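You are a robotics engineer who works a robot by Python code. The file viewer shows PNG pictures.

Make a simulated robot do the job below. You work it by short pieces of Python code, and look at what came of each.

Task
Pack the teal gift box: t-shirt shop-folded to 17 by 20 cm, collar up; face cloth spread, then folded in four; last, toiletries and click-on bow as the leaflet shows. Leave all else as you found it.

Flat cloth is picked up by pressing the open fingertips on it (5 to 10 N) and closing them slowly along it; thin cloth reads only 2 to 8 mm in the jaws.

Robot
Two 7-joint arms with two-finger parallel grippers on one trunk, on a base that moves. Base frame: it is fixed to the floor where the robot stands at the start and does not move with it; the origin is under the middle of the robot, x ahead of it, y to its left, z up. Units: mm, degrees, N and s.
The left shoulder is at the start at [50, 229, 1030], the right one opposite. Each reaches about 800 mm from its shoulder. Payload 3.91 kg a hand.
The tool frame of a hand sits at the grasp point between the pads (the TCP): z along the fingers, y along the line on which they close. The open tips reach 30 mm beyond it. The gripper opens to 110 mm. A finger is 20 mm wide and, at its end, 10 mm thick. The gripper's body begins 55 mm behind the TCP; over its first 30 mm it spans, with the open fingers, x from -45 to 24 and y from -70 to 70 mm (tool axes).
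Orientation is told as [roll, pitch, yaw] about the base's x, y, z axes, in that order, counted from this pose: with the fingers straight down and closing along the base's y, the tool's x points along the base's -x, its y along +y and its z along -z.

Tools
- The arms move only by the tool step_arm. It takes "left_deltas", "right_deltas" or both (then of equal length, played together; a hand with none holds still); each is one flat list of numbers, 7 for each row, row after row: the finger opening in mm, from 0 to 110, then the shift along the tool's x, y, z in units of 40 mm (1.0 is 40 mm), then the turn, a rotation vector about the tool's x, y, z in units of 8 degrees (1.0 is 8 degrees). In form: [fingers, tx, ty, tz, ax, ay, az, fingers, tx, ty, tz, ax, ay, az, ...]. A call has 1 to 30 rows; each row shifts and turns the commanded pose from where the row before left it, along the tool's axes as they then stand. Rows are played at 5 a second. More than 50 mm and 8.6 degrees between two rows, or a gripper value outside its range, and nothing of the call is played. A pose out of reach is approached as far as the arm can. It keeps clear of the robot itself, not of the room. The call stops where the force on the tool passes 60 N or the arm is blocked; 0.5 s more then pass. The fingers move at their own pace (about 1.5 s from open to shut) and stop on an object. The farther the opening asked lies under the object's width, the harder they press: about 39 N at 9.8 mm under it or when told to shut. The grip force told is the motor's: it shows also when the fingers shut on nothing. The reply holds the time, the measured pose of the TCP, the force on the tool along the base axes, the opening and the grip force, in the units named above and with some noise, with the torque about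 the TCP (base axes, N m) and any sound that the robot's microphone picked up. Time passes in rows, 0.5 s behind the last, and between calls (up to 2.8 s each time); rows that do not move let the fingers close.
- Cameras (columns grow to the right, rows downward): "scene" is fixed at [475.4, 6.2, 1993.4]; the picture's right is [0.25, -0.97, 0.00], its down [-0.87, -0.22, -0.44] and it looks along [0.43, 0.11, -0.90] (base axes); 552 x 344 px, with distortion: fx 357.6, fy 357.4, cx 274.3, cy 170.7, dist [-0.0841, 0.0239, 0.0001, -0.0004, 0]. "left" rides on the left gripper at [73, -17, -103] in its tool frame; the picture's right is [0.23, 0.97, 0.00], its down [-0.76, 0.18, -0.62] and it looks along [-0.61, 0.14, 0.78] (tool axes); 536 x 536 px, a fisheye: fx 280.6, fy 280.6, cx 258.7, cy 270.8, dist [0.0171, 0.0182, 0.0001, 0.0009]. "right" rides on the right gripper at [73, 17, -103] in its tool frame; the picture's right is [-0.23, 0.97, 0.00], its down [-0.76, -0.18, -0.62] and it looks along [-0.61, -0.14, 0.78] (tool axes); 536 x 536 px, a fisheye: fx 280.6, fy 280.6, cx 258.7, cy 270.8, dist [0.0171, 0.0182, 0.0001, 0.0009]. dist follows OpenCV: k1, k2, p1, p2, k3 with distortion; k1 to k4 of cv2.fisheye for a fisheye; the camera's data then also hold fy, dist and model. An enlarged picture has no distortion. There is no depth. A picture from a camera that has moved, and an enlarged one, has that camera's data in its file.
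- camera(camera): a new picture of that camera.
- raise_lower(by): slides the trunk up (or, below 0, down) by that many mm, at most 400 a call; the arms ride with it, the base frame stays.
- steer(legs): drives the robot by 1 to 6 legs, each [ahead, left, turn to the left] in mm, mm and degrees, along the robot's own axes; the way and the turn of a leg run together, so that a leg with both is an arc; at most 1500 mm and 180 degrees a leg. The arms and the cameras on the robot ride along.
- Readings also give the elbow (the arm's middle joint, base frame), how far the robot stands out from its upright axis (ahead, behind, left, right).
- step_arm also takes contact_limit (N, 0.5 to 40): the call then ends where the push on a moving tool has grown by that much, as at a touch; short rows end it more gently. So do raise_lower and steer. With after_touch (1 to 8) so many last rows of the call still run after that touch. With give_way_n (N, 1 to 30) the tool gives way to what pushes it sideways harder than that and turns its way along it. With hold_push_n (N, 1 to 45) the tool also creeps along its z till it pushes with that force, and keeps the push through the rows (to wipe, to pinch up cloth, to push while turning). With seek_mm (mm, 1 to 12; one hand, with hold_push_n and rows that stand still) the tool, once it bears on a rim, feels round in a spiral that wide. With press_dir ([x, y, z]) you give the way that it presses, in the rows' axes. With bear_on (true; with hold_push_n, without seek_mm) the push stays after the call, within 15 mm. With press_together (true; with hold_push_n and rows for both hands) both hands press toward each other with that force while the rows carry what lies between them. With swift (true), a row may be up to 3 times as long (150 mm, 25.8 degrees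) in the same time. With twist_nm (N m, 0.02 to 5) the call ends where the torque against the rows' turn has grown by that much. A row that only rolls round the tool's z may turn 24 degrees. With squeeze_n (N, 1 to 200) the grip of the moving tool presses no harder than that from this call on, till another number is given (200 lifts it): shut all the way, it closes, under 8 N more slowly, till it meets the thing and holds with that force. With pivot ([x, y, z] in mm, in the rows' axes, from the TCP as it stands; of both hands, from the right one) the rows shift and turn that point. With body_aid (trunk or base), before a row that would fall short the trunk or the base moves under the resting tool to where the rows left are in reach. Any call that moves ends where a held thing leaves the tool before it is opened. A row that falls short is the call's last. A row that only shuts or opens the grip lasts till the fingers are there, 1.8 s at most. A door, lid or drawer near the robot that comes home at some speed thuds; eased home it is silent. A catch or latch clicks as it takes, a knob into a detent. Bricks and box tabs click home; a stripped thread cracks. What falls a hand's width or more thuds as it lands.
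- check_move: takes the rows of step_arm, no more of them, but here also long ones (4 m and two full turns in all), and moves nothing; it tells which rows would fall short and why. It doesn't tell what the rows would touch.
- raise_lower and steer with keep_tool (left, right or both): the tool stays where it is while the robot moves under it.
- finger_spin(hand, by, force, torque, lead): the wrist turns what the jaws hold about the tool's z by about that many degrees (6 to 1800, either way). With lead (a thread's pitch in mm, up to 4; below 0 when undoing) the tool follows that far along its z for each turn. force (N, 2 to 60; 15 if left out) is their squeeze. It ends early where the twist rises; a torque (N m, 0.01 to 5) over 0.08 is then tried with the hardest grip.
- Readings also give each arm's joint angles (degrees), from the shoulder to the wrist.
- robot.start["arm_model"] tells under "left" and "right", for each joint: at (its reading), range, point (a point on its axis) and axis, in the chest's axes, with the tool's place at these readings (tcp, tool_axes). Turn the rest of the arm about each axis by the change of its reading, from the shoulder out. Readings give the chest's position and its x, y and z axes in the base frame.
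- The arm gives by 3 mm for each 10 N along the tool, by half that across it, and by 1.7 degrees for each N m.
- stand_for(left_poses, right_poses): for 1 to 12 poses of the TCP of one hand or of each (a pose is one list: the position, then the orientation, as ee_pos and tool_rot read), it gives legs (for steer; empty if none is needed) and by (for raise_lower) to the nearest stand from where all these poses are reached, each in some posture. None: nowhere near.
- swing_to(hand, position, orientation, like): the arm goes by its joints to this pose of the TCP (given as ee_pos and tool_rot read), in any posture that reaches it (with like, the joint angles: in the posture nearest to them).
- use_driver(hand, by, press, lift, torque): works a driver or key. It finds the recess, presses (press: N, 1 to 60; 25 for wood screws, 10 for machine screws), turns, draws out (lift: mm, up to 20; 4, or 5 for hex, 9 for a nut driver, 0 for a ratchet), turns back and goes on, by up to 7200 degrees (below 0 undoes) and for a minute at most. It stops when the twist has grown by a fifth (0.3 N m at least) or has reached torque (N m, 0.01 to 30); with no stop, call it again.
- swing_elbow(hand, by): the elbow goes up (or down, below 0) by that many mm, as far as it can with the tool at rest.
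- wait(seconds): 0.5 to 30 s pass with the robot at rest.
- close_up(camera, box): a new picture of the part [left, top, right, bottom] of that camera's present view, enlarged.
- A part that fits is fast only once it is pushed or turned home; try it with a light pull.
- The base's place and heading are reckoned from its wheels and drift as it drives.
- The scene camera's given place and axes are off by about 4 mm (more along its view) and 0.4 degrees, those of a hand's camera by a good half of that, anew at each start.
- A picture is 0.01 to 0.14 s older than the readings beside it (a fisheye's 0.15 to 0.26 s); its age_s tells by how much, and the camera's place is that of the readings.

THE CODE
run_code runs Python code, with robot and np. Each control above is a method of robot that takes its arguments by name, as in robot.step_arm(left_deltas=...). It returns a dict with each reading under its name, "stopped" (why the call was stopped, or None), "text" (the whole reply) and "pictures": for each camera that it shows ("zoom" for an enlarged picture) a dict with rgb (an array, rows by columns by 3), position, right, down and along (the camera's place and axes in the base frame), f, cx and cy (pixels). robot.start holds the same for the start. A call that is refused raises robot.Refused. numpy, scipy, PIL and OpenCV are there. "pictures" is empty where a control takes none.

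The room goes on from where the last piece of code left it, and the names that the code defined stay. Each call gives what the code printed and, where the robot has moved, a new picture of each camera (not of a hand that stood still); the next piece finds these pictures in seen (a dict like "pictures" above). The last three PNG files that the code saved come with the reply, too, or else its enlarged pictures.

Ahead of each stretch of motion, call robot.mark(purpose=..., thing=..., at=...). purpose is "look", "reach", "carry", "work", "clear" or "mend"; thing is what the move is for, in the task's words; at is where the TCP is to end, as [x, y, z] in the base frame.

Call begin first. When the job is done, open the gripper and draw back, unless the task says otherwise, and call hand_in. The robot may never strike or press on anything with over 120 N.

Request:
begin()

```text
The code runs in /workdir/runs/start0.
time_s: 0.0
left_ee_pos: [406.9, 290.7, 1032.1]
left_tool_rot: [0.0, 0.0, -0.1]
left_ft_force: [0.0, 0.0, 0.0]
left_moment: [0.0, 0.0, 0.0]
left_gripper_width: 109.9
left_finger_force: 0.1
left_joint angles: [107.8, 58.6, -76.5, 103.3, 107.0, -115.2, 49.5]
left_elbow: [217.9, 483.0, 1089.2]
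right_ee_pos: [406.6, -82.7, 991.7]
right_tool_rot: [-0.4, -0.1, 0.0]
right_ft_force: [0.0, 0.0, 0.0]
right_moment: [0.0, 0.0, 0.0]
right_gripper_width: 109.9
right_finger_force: 0.2
right_joint angles: [92.3, 24.8, -64.5, 102.1, -82.0, 115.8, -100.5]
right_elbow: [337.8, -343.0, 1050.0]
trunk travel left (down, up): [-250.0, 253.0]
robot x, y, heading: [2.4, -1.2, -0.2]
stands out: [460.0, 300.0, 550.0, 410.0]
chest position: [-0.1, -0.1, 1030.0]
chest axes: [[1.0, 0.0, 0.0], [0.0, 1.0, 0.0], [0.0, 0.0, 1.0]]
at 0 s; pictures: scene, right, left
```

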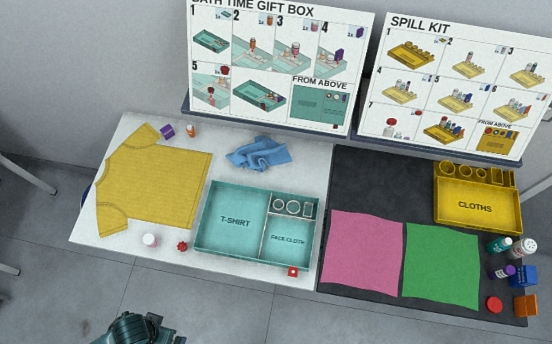

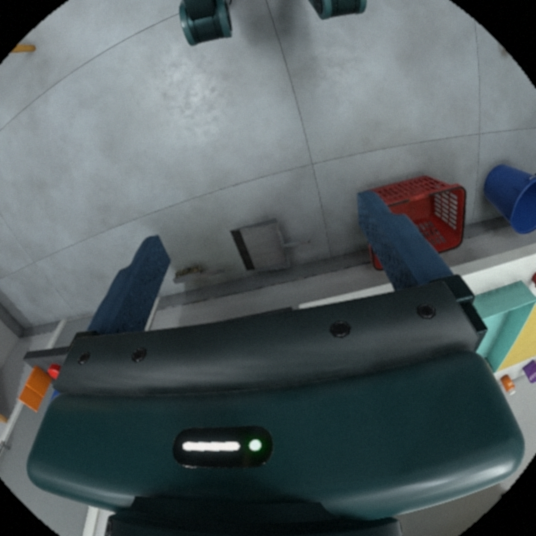

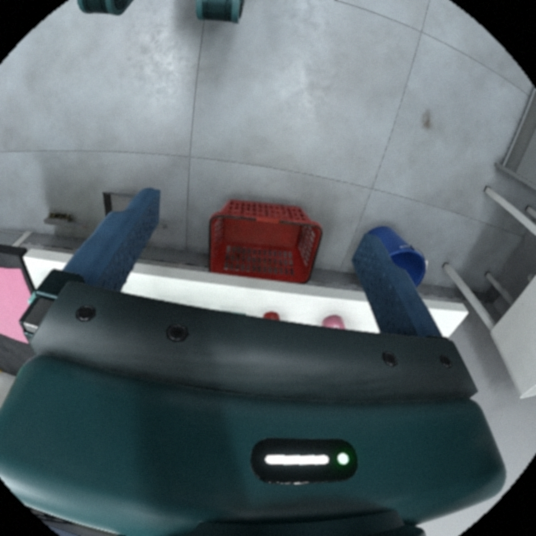

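```python
from PIL import Image
import cv2, json
print(robot.start.keys())
print(robot.start['arm_model'])
def sv(p,name,scale=1):
    im=Image.fromarray(p['rgb'] if isinstance(p,dict) else p)
    if scale!=1: im=im.resize((int(im.width*scale),int(im.height*scale)),Image.LANCZOS)
    im.save(name)
r=robot.close_up(camera='scene',box=[175,0,380,140]); p=r['pictures']['zoom']; print(r['text']); print({k:v for k,v in p.items() if k!='rgb'},p['rgb'].shape)
sv(p,'a.png')
r=robot.close_up(camera='scene',box=[60,100,340,300]); p=r['pictures']['zoom']; sv(p,'b.png'); ZT=p
print({k:v for k,v in robot.start['pictures']['scene'].items() if k!='rgb'})
```

```text
dict_keys(['stopped', 'text', 'time_s', 'left_ee_pos', 'left_tool_rot', 'left_ft_force', 'left_moment', 'left_gripper_width', 'left_finger_force', 'left_joint angles', 'left_elbow', 'right_ee_pos', 'right_tool_rot', 'right_ft_force', 'right_moment', 'right_gripper_width', 'right_finger_force', 'right_joint angles', 'right_elbow', 'trunk travel left (down, up)', 'robot x, y, heading', 'stands out', 'chest position', 'chest axes', 'pictures', 'arm_model'])
{'left': {'at': [107.83, 58.56, -76.54, 103.26, 107.0, -115.22, 49.54], 'range': [[-66.0, 170.0], [-23.0, 147.0], [-147.0, 147.0], [2.0, 144.0], [-164.0, 164.0], [-115.0, 115.0], [-172.0, 172.0]], 'point': [[50.0, 164.6, 0.0], [50.0, 229.0, 0.0], [96.2, 308.3, 14.9], [218.3, 483.3, 59.0], [287.5, 431.4, 105.2], [406.9, 290.8, 192.2], [407.0, 290.8, 137.2]], 'axis': [[0.0, -1.0, 0.0], [-0.3062, 0.0, 0.952], [-0.4966, -0.8532, -0.1597], [0.4868, -0.1214, -0.8651], [-0.5856, 0.6895, -0.4263], [-0.7622, -0.6474, -0.0001], [-0.0003, 0.0001, 1.0]], 'slides': [False, False, False, False, False, False, False], 'tcp': [407.0, 290.8, 2.2], 'tool_axes': [[-1.0, 0.0021, -0.0003], [0.0021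, 1.0, -0.0001], [0.0003, -0.0001, -1.0]]}, 'right': {'at': [92.33, 24.85, -64.45, 102.12, -81.95, 115.8, -100.5], 'range': [[-66.0, 170.0], [-23.0, 147.0], [-147.0, 147.0], [2.0, 144.0], [-164.0, 164.0], [-115.0, 115.0], [-172.0, 172.0]], 'point': [[50.0, -164.6, 0.0], [50.0, -229.0, 0.0], [134.3, -268.1, 3.4], [338.3, -342.9, 20.4], [373.2, -262.4, 64.1], [406.4, -81.1, 151.6], [406.5, -81.5, 96.6]], 'axis': [[0.0, -1.0, 0.0], [0.0407, 0.0, -0.9992], [0.9067, -0.4202, 0.0369], [-0.2178, -0.3914, 0.8941], [0.1628, 0.8887, 0.4287], [-0.9833, 0.1817, -0.0034], [0.002, -0.0078, -1.0]], 'slides': [False, False, False, False, False, False, False], 'tcp': [406.8, -82.5, -38.4], 'tool_axes': [[-1.0, -0.0005, -0.002], [-0.0004, 1.0, -0.0078], [0.002, -0.0078, -1.0]]}}
2.40 times; it has an f, cx and cy of its own
{'position': array([ 475.4,    6.2, 1993.4]), 'right': array([ 0.247, -0.969,  0.   ]), 'down': array([-0.8705, -0.2219, -0.4394]), 'along': array([ 0.4257,  0.1085, -0.8983]), 'f': 857.5, 'cx': 267.7, 'cy': 420.2, 'age_s': 0.09} (347, 552, 3)
{'position': array([ 475.4,    6.2, 1993.4]), 'right': array([ 0.247, -0.969,  0.   ]), 'down': array([-0.8705, -0.2219, -0.4394]), 'along': array([ 0.4257,  0.1085, -0.8983]), 'f': 357.6, 'cx': 274.3, 'cy': 170.7, 'fy': 357.4, 'dist': array([-0.0841,  0.0239,  0.0001, -0.0004,  0.    ]), 'model': 'radial', 'age_s': 0.09}
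at 0 s; pictures: a.png, b.png
```

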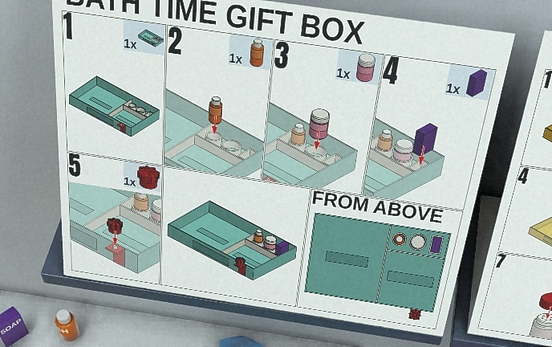

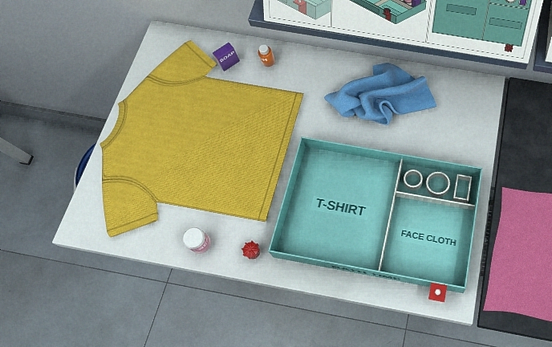

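```python
def zoom(box,name,cam='scene',scale=2):
    r=robot.close_up(camera=cam,box=box); p=r['pictures']['zoom']; sv(p,name,scale); print(name,r['text'],p['f'],p['cx'],p['cy'],p['rgb'].shape); return p
z1=zoom([185,10,280,70],'a.png')
z2=zoom([275,15,370,80],'b.png')
z3=zoom([185,55,290,122],'c.png')
```

```text
a.png 5.51 times; it has an f, cx and cy of its own 1971.1 511.1 905.3 (347, 552, 3)
b.png 5.10 times; it has an f, cx and cy of its own 1823.7 24.6 811.7 (347, 552, 3)
c.png 5.06 times; it has an f, cx and cy of its own 1809.9 464.9 593.7 (347, 552, 3)
at 0 s; pictures: a.png, b.png, c.png
```

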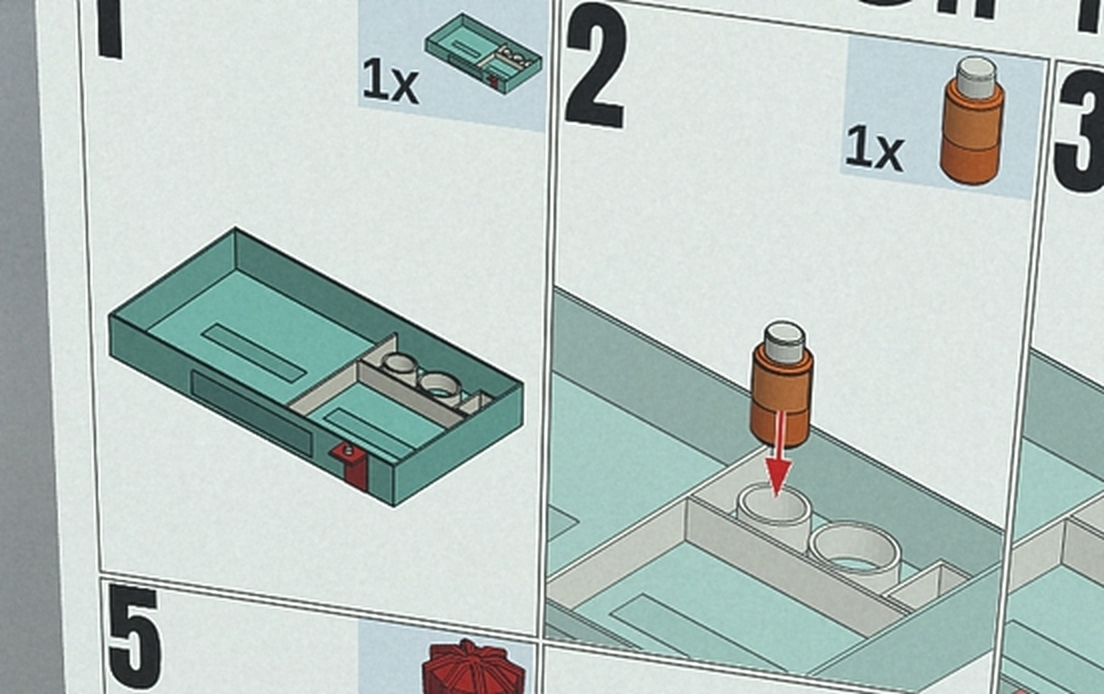

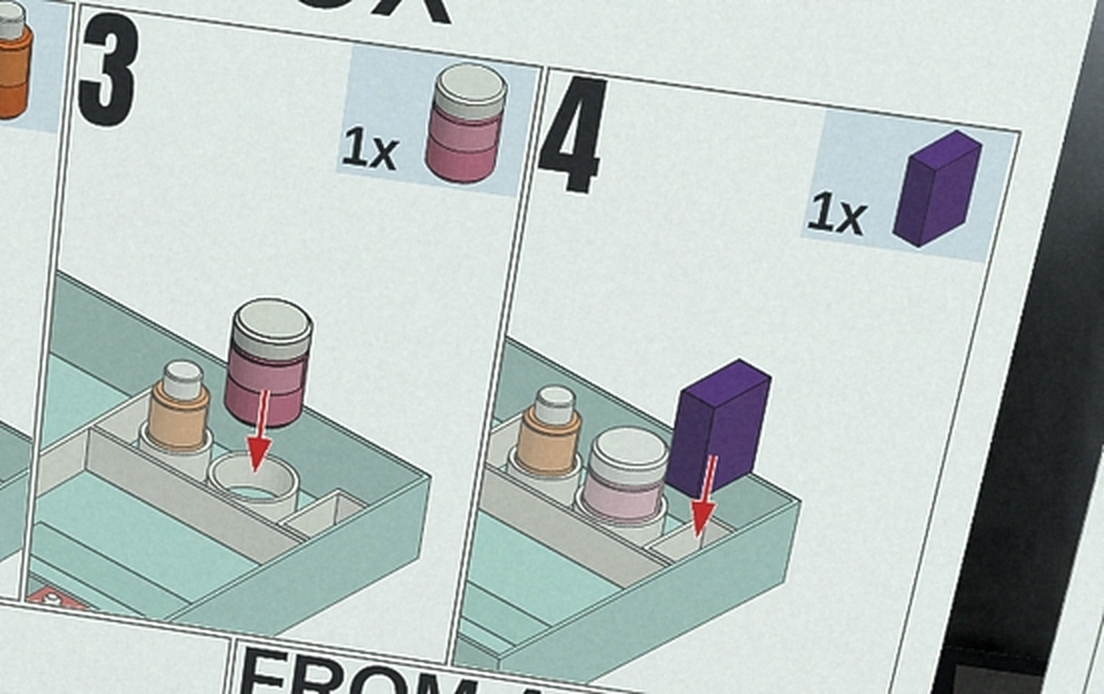

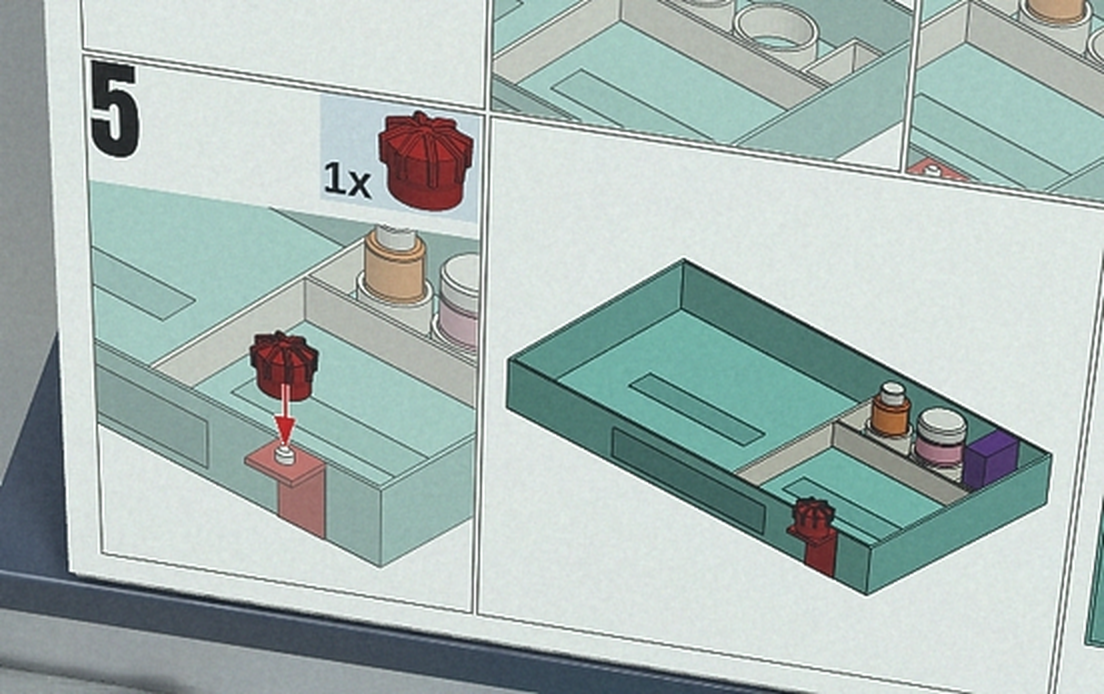

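```python
z4=zoom([280,72,365,135],'a.png')
z5=zoom([245,180,335,285],'b.png')
z6=zoom([215,125,305,182],'c.png')
```

```text
a.png 5.40 times; it has an f, cx and cy of its own 1931.4 12.6 539.5 (347, 552, 3)
b.png 3.26 times; it has an f, cx and cy of its own 1166.0 223.9 -30.4 (347, 552, 3)
c.png 6.05 times; it has an f, cx and cy of its own 2163.7 363.0 277.7 (347, 552, 3)
at 0 s; pictures: a.png, b.png, c.png
```

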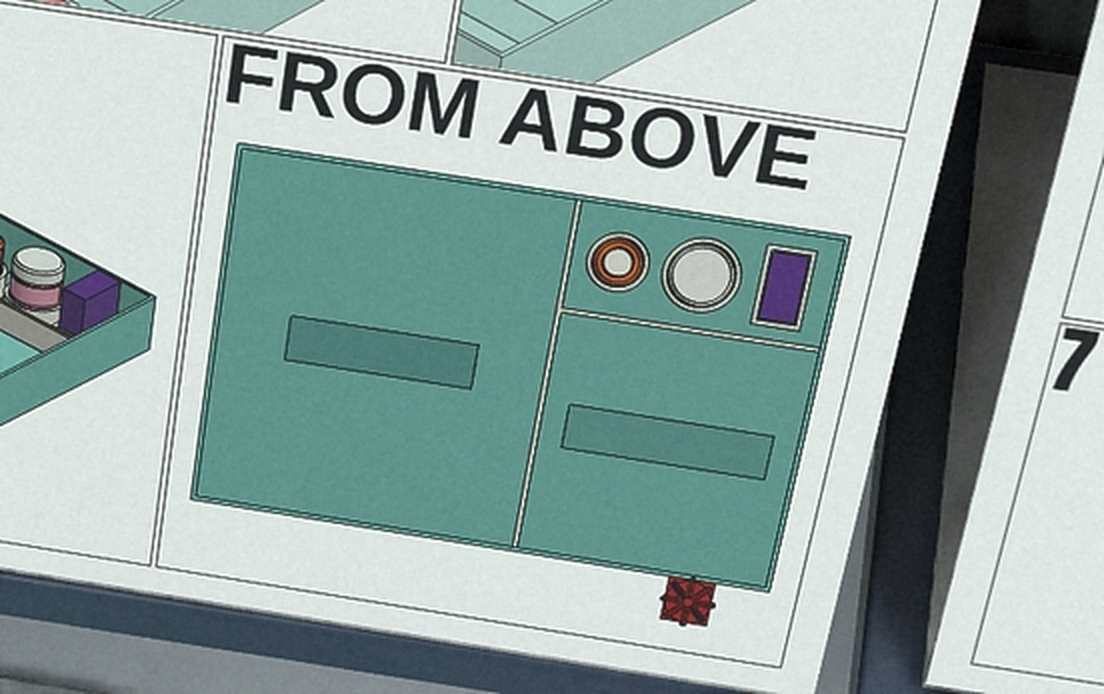

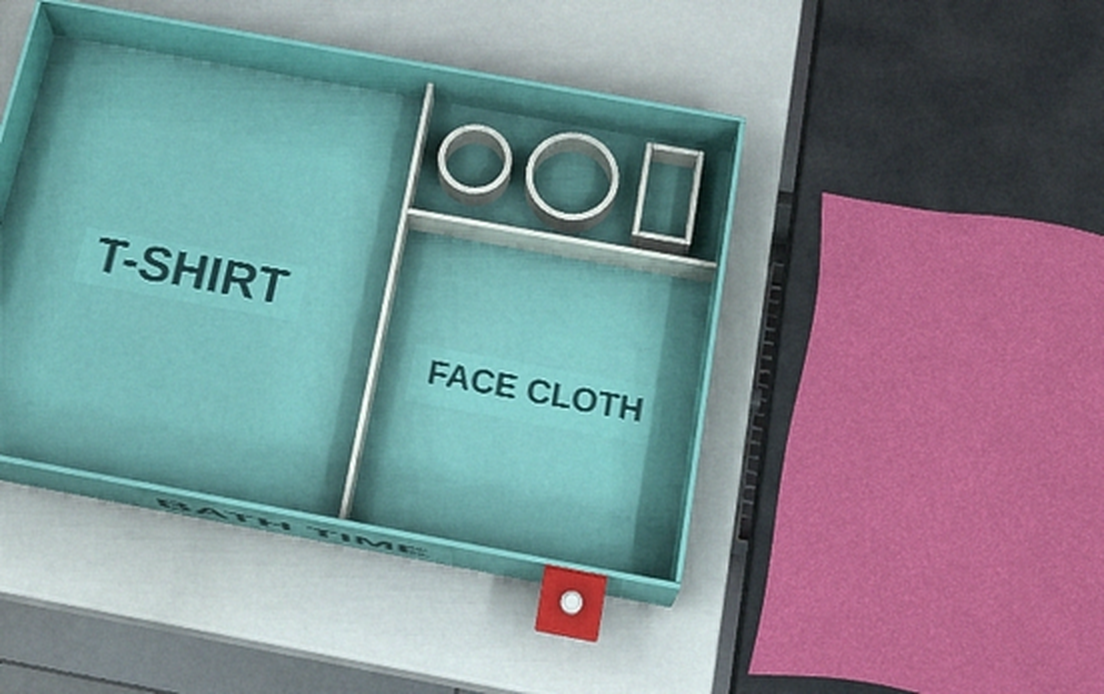

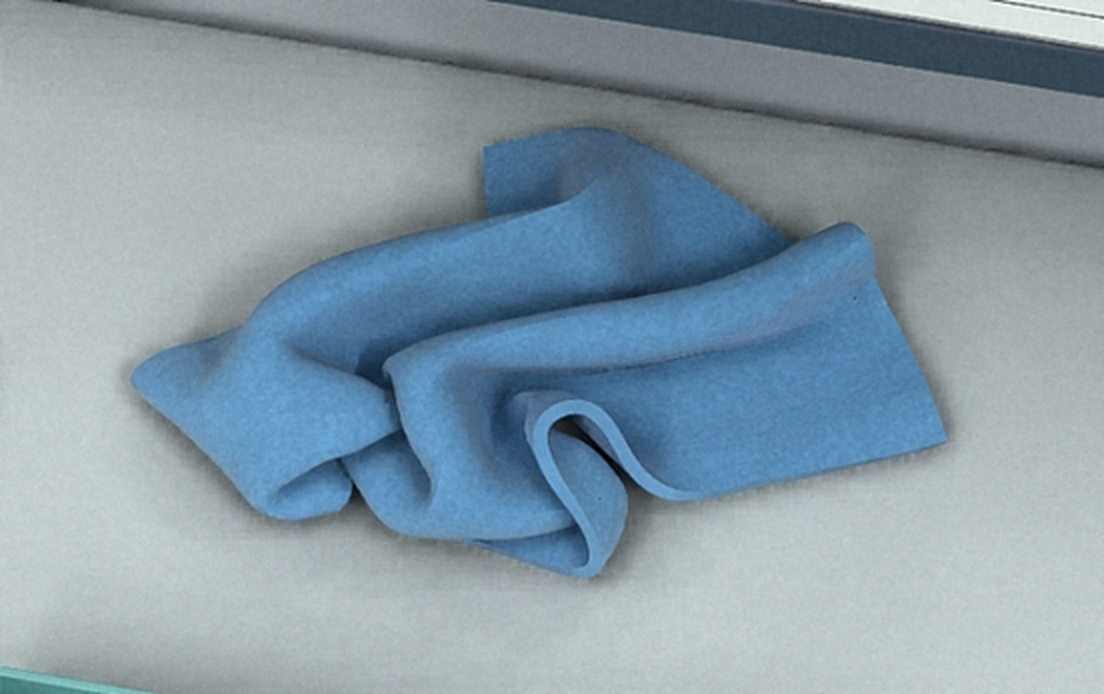

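```python
z7=zoom([65,110,225,260],'a.png')
z8=zoom([140,112,215,150],'b.png')
z9=zoom([130,222,205,262],'c.png')
```

```text
a.png 2.24 times; it has an f, cx and cy of its own 801.1 573.1 140.0 (347, 552, 3)
b.png 7.20 times; it has an f, cx and cy of its own 2574.7 979.9 462.2 (347, 552, 3)
c.png 7.14 times; it has an f, cx and cy of its own 2551.9 1048.5 -342.9 (347, 552, 3)
at 0 s; pictures: a.png, b.png, c.png
```

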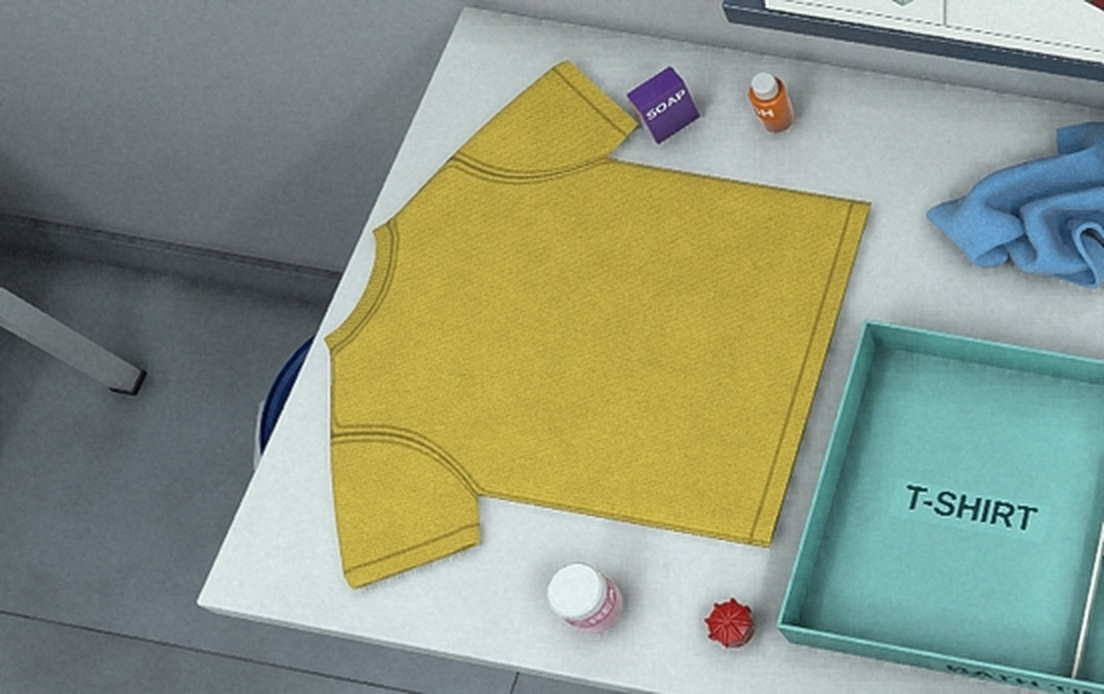

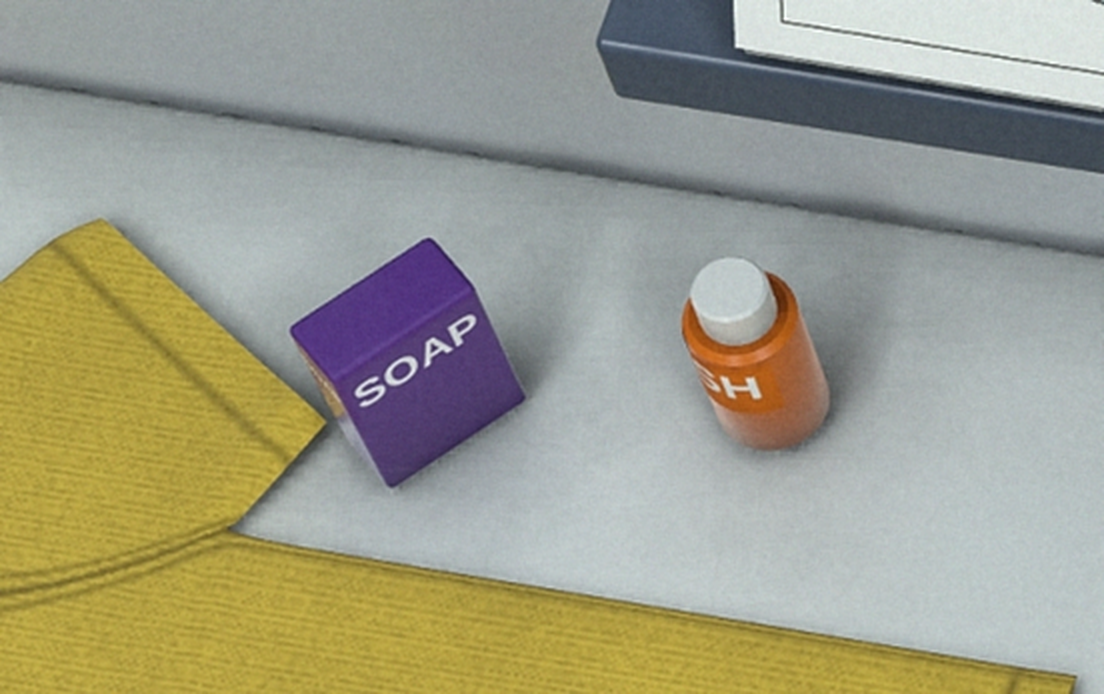

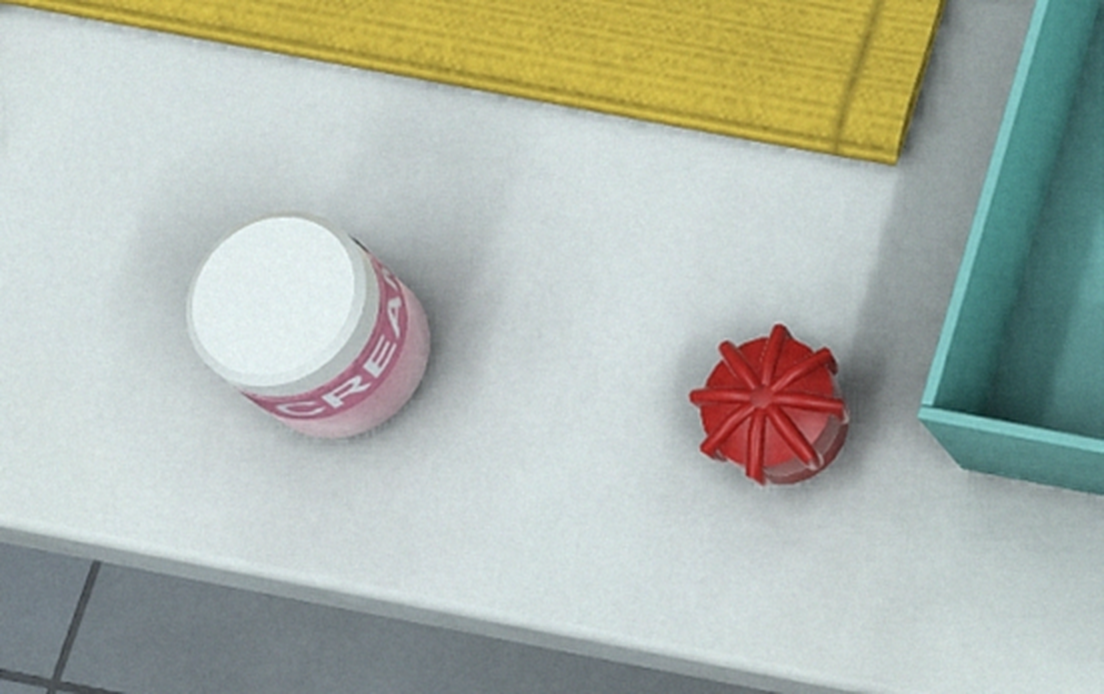

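```python
from scipy.spatial.transform import Rotation as Rot
def camR(p): return np.array([p['right'],p['down'],p['along']])
def ray(p,u,v):
    fx=p['f']; fy=p.get('fy',fx)
    m=p.get('model',None)
    if m is None or 'dist' not in p:
        x,y=(u-p['cx'])/fx,(v-p['cy'])/fy
        d=np.array([x,y,1.])
    else:
        K=np.array([[fx,0,p['cx']],[0,fy,p['cy']],[0,0,1.]])
        if m=='radial':
            x,y=cv2.undistortPoints(np.array([[[u,v]]],float),K,np.array(p['dist'],float))[0,0]
            d=np.array([x,y,1.])
        else:
            x,y=(u-p['cx'])/fx,(v-p['cy'])/fy
            td=np.hypot(x,y); k=p['dist']; t=td
            for _ in range(20):
                f=t*(1+k[0]*t**2+k[1]*t**4+k[2]*t**6+k[3]*t**8)-td
                df=1+3*k[0]*t**2+5*k[1]*t**4+7*k[2]*t**6+9*k[3]*t**8
                t-=f/df
            d=np.array([x/td*np.sin(t),y/td*np.sin(t),np.cos(t)])
    d=camR(p).T@d
    return np.array(p['position'],float),d/np.linalg.norm(d)
def onz(p,u,v,z):
    o,d=ray(p,u,v); return o+d*(z-o[2])/d[2]
def proj(p,P):
    P=np.asarray(P,float); c=(P-p['position'])@camR(p).T
    fx=p['f']; fy=p.get('fy',fx); m=p.get('model',None)
    if m is None or 'dist' not in p:
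        x=c[...,0]/c[...,2]; y=c[...,1]/c[...,2]
    elif m=='radial':
        x=c[...,0]/c[...,2]; y=c[...,1]/c[...,2]; k=p['dist']; r2=x*x+y*y; g=1+k[0]*r2+k[1]*r2**2+k[4]*r2**3
        x,y=x*g+2*k[2]*x*y+k[3]*(r2+2*x*x), y*g+k[2]*(r2+2*y*y)+2*k[3]*x*y
    else:
        r=np.hypot(c[...,0],c[...,1]); t=np.arctan2(r,c[...,2]); k=p['dist']
        td=t*(1+k[0]*t**2+k[1]*t**4+k[2]*t**6+k[3]*t**8); x=c[...,0]/r*td; y=c[...,1]/r*td
    return np.stack([x*fx+p['cx'],y*fy+p['cy']],-1)
def tri(rays):
    A=np.zeros((3,3)); b=np.zeros(3)
    for o,d in rays:
        M=np.eye(3)-np.outer(d,d); A+=M; b+=M@o
    P=np.linalg.solve(A,b)
    return P,[float(np.linalg.norm((np.eye(3)-np.outer(d,d))@(P-o))) for o,d in rays]
np.set_printoptions(precision=1,suppress=True)
SL=robot.start['pictures']['left']; SR=robot.start['pictures']['right']; SS=robot.start['pictures']['scene']
print({k:v for k,v in SL.items() if k!='rgb'})
l1=zoom([380,270,490,350],'a.png',cam='left')
l2=zoom([0,220,110,340],'b.png',cam='left')
l3=zoom([440,240,536,420],'c.png',cam='right')
```

```text
{'position': array([ 334.1,  274.8, 1135.2]), 'right': array([-0.2,  1. , -0. ]), 'down': array([0.8, 0.2, 0.6]), 'along': array([ 0.6,  0.1, -0.8]), 'f': 280.6, 'cx': 258.7, 'cy': 270.8, 'fy': 280.6, 'dist': array([0., 0., 0., 0.]), 'model': 'fisheye', 'age_s': 0.221}
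a.png 3.07 times; it has an f, cx and cy of its own 860.9 -395.8 109.9 (536, 536, 3)
b.png 2.70 times; it has an f, cx and cy of its own 757.3 976.2 231.8 (536, 536, 3)
c.png 1.85 times; it has an f, cx and cy of its own 519.7 -347.9 82.2 (536, 536, 3)
at 0 s; pictures: a.png, b.png, c.png
```

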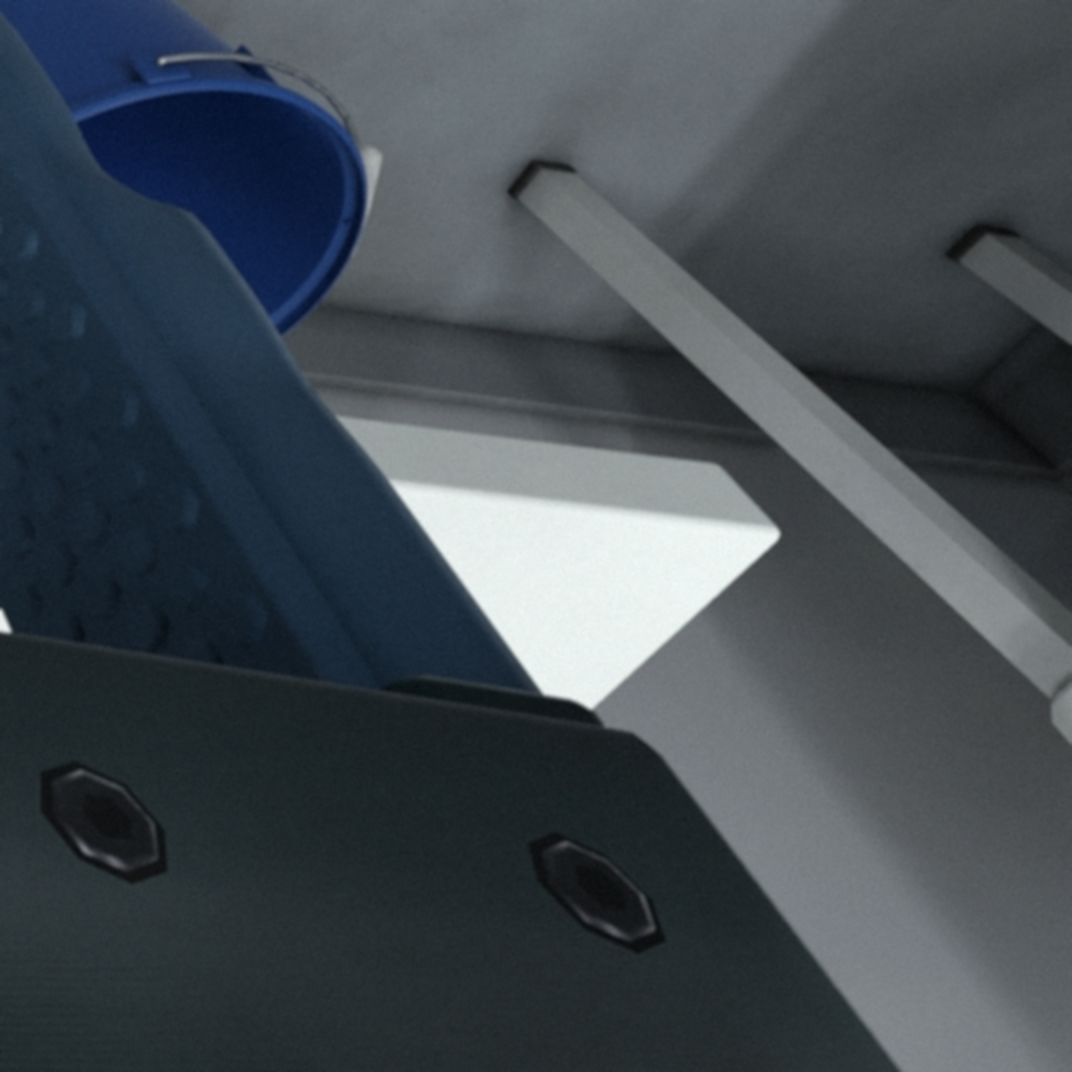

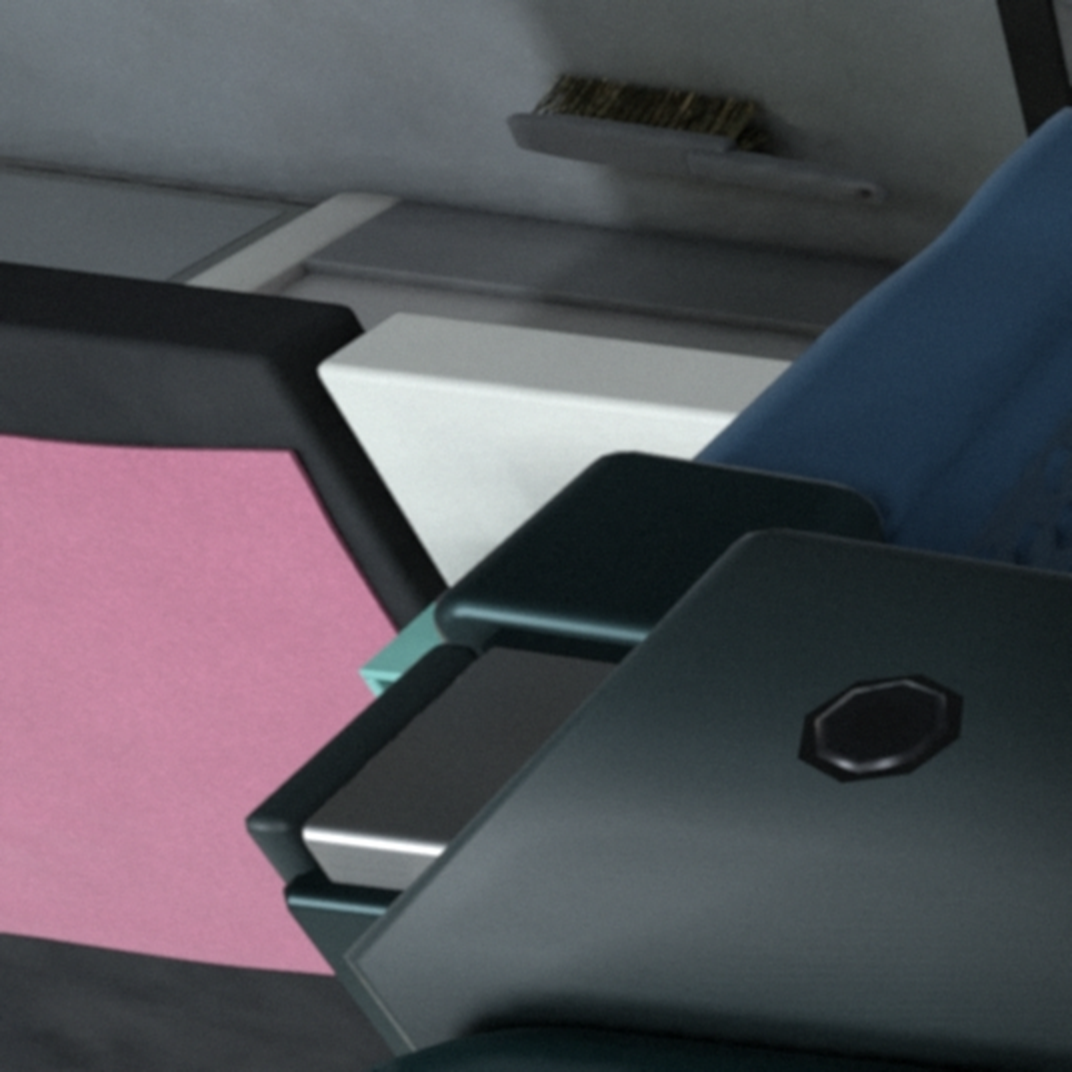

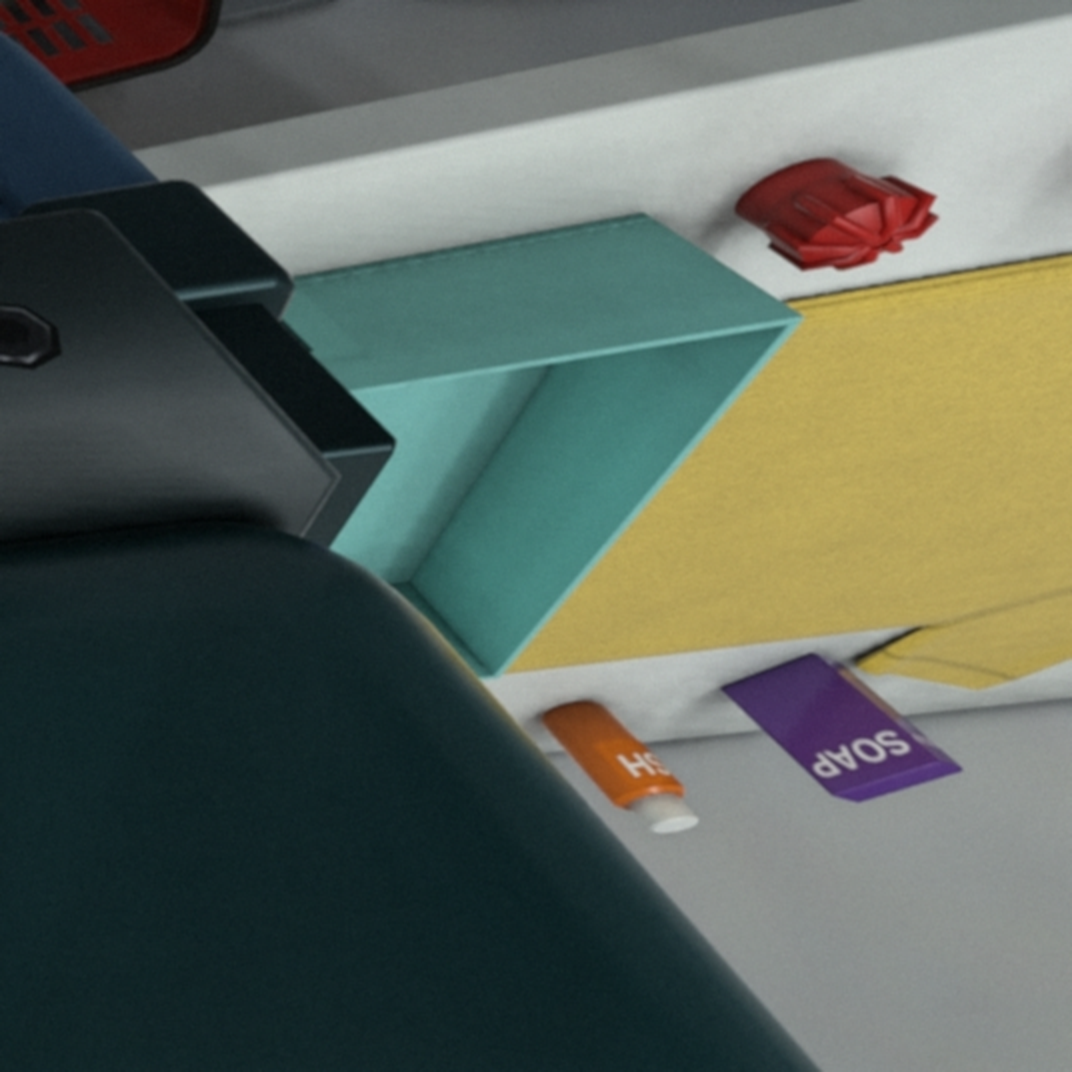

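```python
def R2(p,u,v,s=2): return ray(p,(u+.5)/s-.5,(v+.5)/s-.5)
def Z2(p,u,v,z,s=2): return onz(p,(u+.5)/s-.5,(v+.5)/s-.5,z)
print('table FL',tri([R2(l1,780,533),R2(z7,197,603)]))
print('table FR',tri([R2(l2,319,368),ray(ZT,472.5,323.5)]))
print('box FL top',tri([R2(l3,803,317),R2(z9,919,414)]))
print('box FL bot',tri([R2(l3,642,213),R2(z9,962,468)]))
print('box BL top',tri([R2(l3,493,679),R2(z7,866,322)]))
print('bottle top',tri([R2(l3,674,823),R2(z8,730,288)]))
print('bow top',tri([R2(l3,890,243),R2(z9,762,397)]))
print('soap top',tri([R2(l3,962,769),R2(z8,290,331)]), tri([R2(l3,857,801),R2(z8,430,238)]),tri([R2(l3,722,689),R2(z8,525,398)]),tri([R2(l3,814,654),R2(z8,390,487)]))
print('armpit far',tri([R2(l3,920,628),R2(z8,232,530)]))
print('pink corner',tri([R2(l2,293,451),R2(z5,749,673)]))
print('box FR top',tri([R2(l2,360,672),R2(z5,681,587)]))
```

```text
table FL (array([594.2, 771.9, 817.8]), [7.009454410642191, 7.009454410642273])
table FR (array([650.5, -80. , 816.6]), [5.221875586221497, 5.2218755862217385])
box FL top (array([677.5, 332.5, 866.1]), [4.922429780391703, 4.922429780391539])
box FL bot (array([677.5, 332.4, 816.4]), [4.36415882778507, 4.36415882778512])
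box BL top (array([918.1, 345.6, 869.5]), [3.3227129870345333, 3.3227129870343806])
bottle top (array([1099.5,  496. ,  877.9]), [5.001336208924176, 5.001336208924247])
bow top (array([675.7, 374.7, 844.7]), [5.475305488258933, 5.4753054882590355])
soap top (array([1061. ,  601.9,  874.4]), [4.898967917992029, 4.898967917991949]) (array([1096.2,  578. ,  874.7]), [5.26113588638544, 5.261135886385344]) (array([1085. ,  561.3,  821.1]), [4.87205997945685, 4.872059979456788]) (array([1050.5,  585.9,  820.5]), [4.693218590766594, 4.693218590766226])
armpit far (array([1028.4,  620.2,  820.8]), [3.6594174731258273, 3.6594174731258926])
pink corner (array([679.4, -94.8, 819.6]), [5.330504062004733, 5.330504062004642])
box FR top (array([702.1, -51.9, 868.8]), [4.600809945654685, 4.600809945654722])
at 0 s; pictures: none, as the robot has not moved
```

```python
from PIL import ImageDraw
TZ=819.
def ortho(pics,x0,x1,y0,y1,z,s=1.0,grid=50,name=None,frame=None):
    # picture: up=+x, left=+y ; frame: function mapping local (x,y)->base
    H=int((x1-x0)*s); W=int((y1-y0)*s)
    X=x1-(np.arange(H)+.5)/s; Y=y1-(np.arange(W)+.5)/s
    XX,YY=np.meshgrid(X,Y,indexing='ij')
    if frame is not None: XX,YY=frame(XX,YY)
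    P=np.stack([XX,YY,np.full_like(XX,z)],-1)
    out=np.zeros((H,W,3),np.uint8)
    if isinstance(pics,dict): pics=[pics]
    for p in pics:
        uv=proj(p,P).astype(np.float32); h,w=p['rgb'].shape[:2]
        ok=(uv[...,0]>=0)&(uv[...,0]<=w-1)&(uv[...,1]>=0)&(uv[...,1]<=h-1)&(((P-p['position'])@p['along'])>(-50 if p.get('model')=='fisheye' else 0))
        im=cv2.remap(np.ascontiguousarray(p['rgb']),uv[...,0],uv[...,1],cv2.INTER_CUBIC)
        out[ok]=im[ok]
    raw=out.copy()
    if name:
        im=Image.fromarray(out); d=ImageDraw.Draw(im,'RGBA')
        if grid:
            for x in np.arange(np.ceil(x0/grid)*grid,x1+.1,grid):
                v=(x1-x)*s; d.line([(0,v),(W,v)],fill=(255,0,0,70)); d.text((2,v+1),'%d'%x,fill=(255,0,0,255))
            for y in np.arange(np.ceil(y0/grid)*grid,y1+.1,grid):
                u=(y1-y)*s; d.line([(u,0),(u,H)],fill=(255,0,0,70)); d.text((u+2,2),'%d'%y,fill=(255,0,0,255))
        im.save(name)
    return raw
def tiles(box,nx,ny):
    l,t,r,b=box; out=[]
    for i in range(nx):
        for j in range(ny):
            bb=[l+(r-l)*i/nx-3,t+(b-t)*j/ny-3,l+(r-l)*(i+1)/nx+3,t+(b-t)*(j+1)/ny+3]
            out.append(robot.close_up(camera='scene',box=[int(round(x)) for x in bb])['pictures']['zoom'])
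    return out
T0=tiles([60,105,345,300],3,3)
o=ortho(T0,560,1220,-140,860,TZ,s=1.4,name='a.png')
```

```text
at 0 s; pictures: a.png
```

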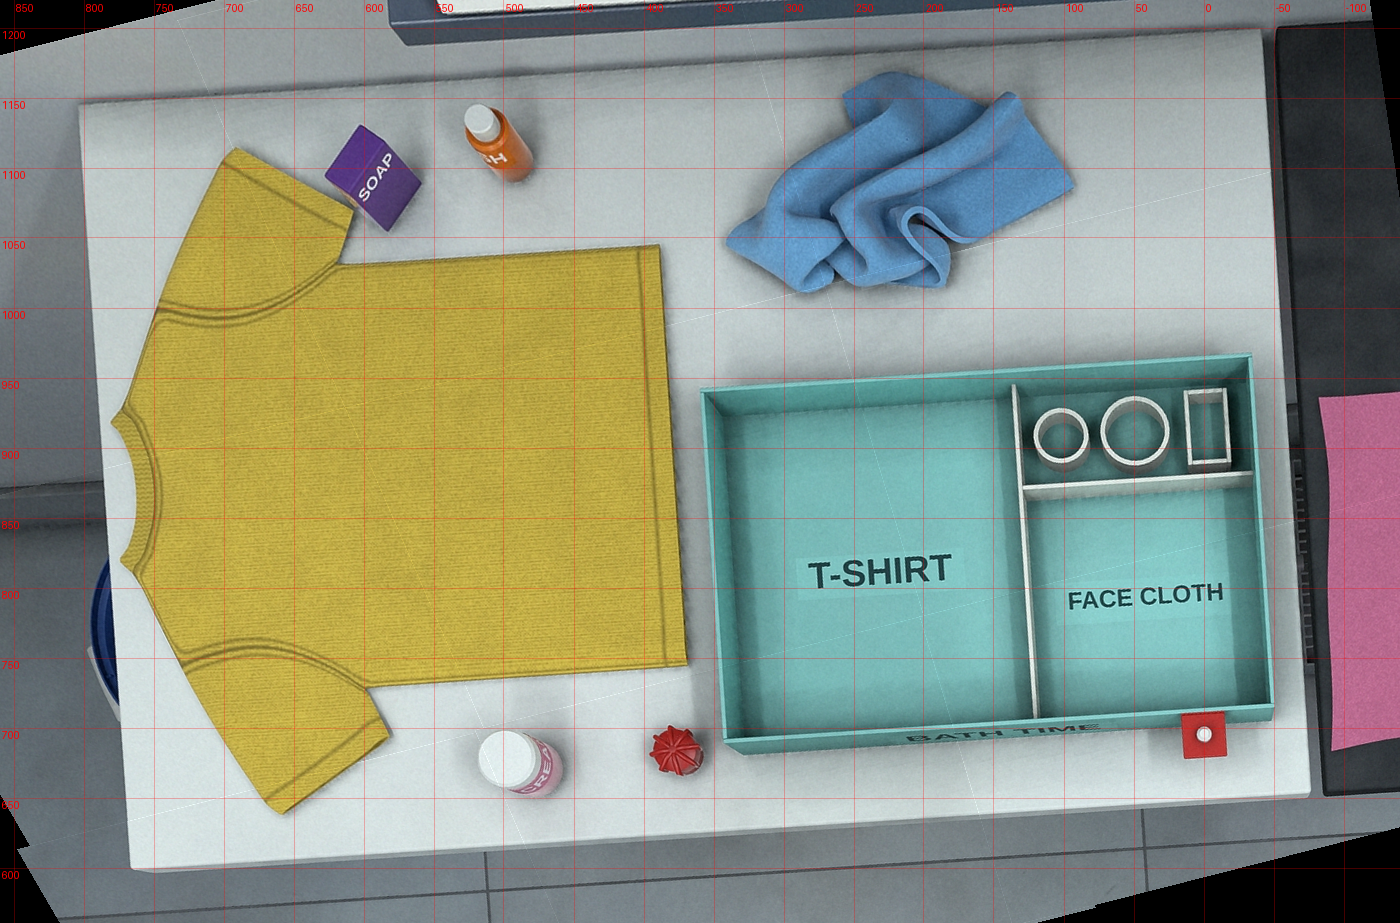

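```python
a=zoom([80,160,125,215],'a.png')
b=zoom([455,255,535,335],'b.png',cam='right')
print('wheels',onz(SL,105,10,0),onz(SL,218,20,0),onz(SR,205,42,0),onz(SR,345,15,0))
print('basket',onz(SL,232,200,0),onz(SL,300,207,0),[tri([ray(SL,322,228),ray(SR,465,190)])])
print('bucket',onz(SL,380,228,0),onz(SR,492,168,0))
print('dustpan',onz(SR,232,230,0),onz(SR,277,220,0),'brush',onz(SR,190,268,0))
print('left table legs',onz(SL,488,190,0),onz(SL,447,266,0))
fl=ortho([SR,SL],-200,1300,-800,1500,0,s=0.5,grid=100,name='c.png')
```

```text
a.png 6.15 times; it has an f, cx and cy of its own 2200.1 1353.9 67.2 (347, 552, 3)
b.png 3.09 times; it has an f, cx and cy of its own 867.8 -718.8 157.1 (536, 536, 3)
wheels [ 128.2 -365.2    0. ] [138.9  80.7   0. ] [ 150.1 -222.     0. ] [149.2 276.5   0. ]
basket [856.1 275.2  -0. ] [820.  576.8   0. ] [(array([793.1, 625.2, 226.1]), [6.497821424526321, 6.49782142452629])]
bucket [820.9 998.3   0. ] [819.2 962.5   0. ]
dustpan [ 931.5 -334.8    0. ] [ 926.5 -127.1    0. ] brush [1094.1 -606.     0. ]
left table legs [ 422.9 1520.3    0. ] [ 928.6 1560.3    0. ]
at 0 s; pictures: a.png, b.png, c.png
```

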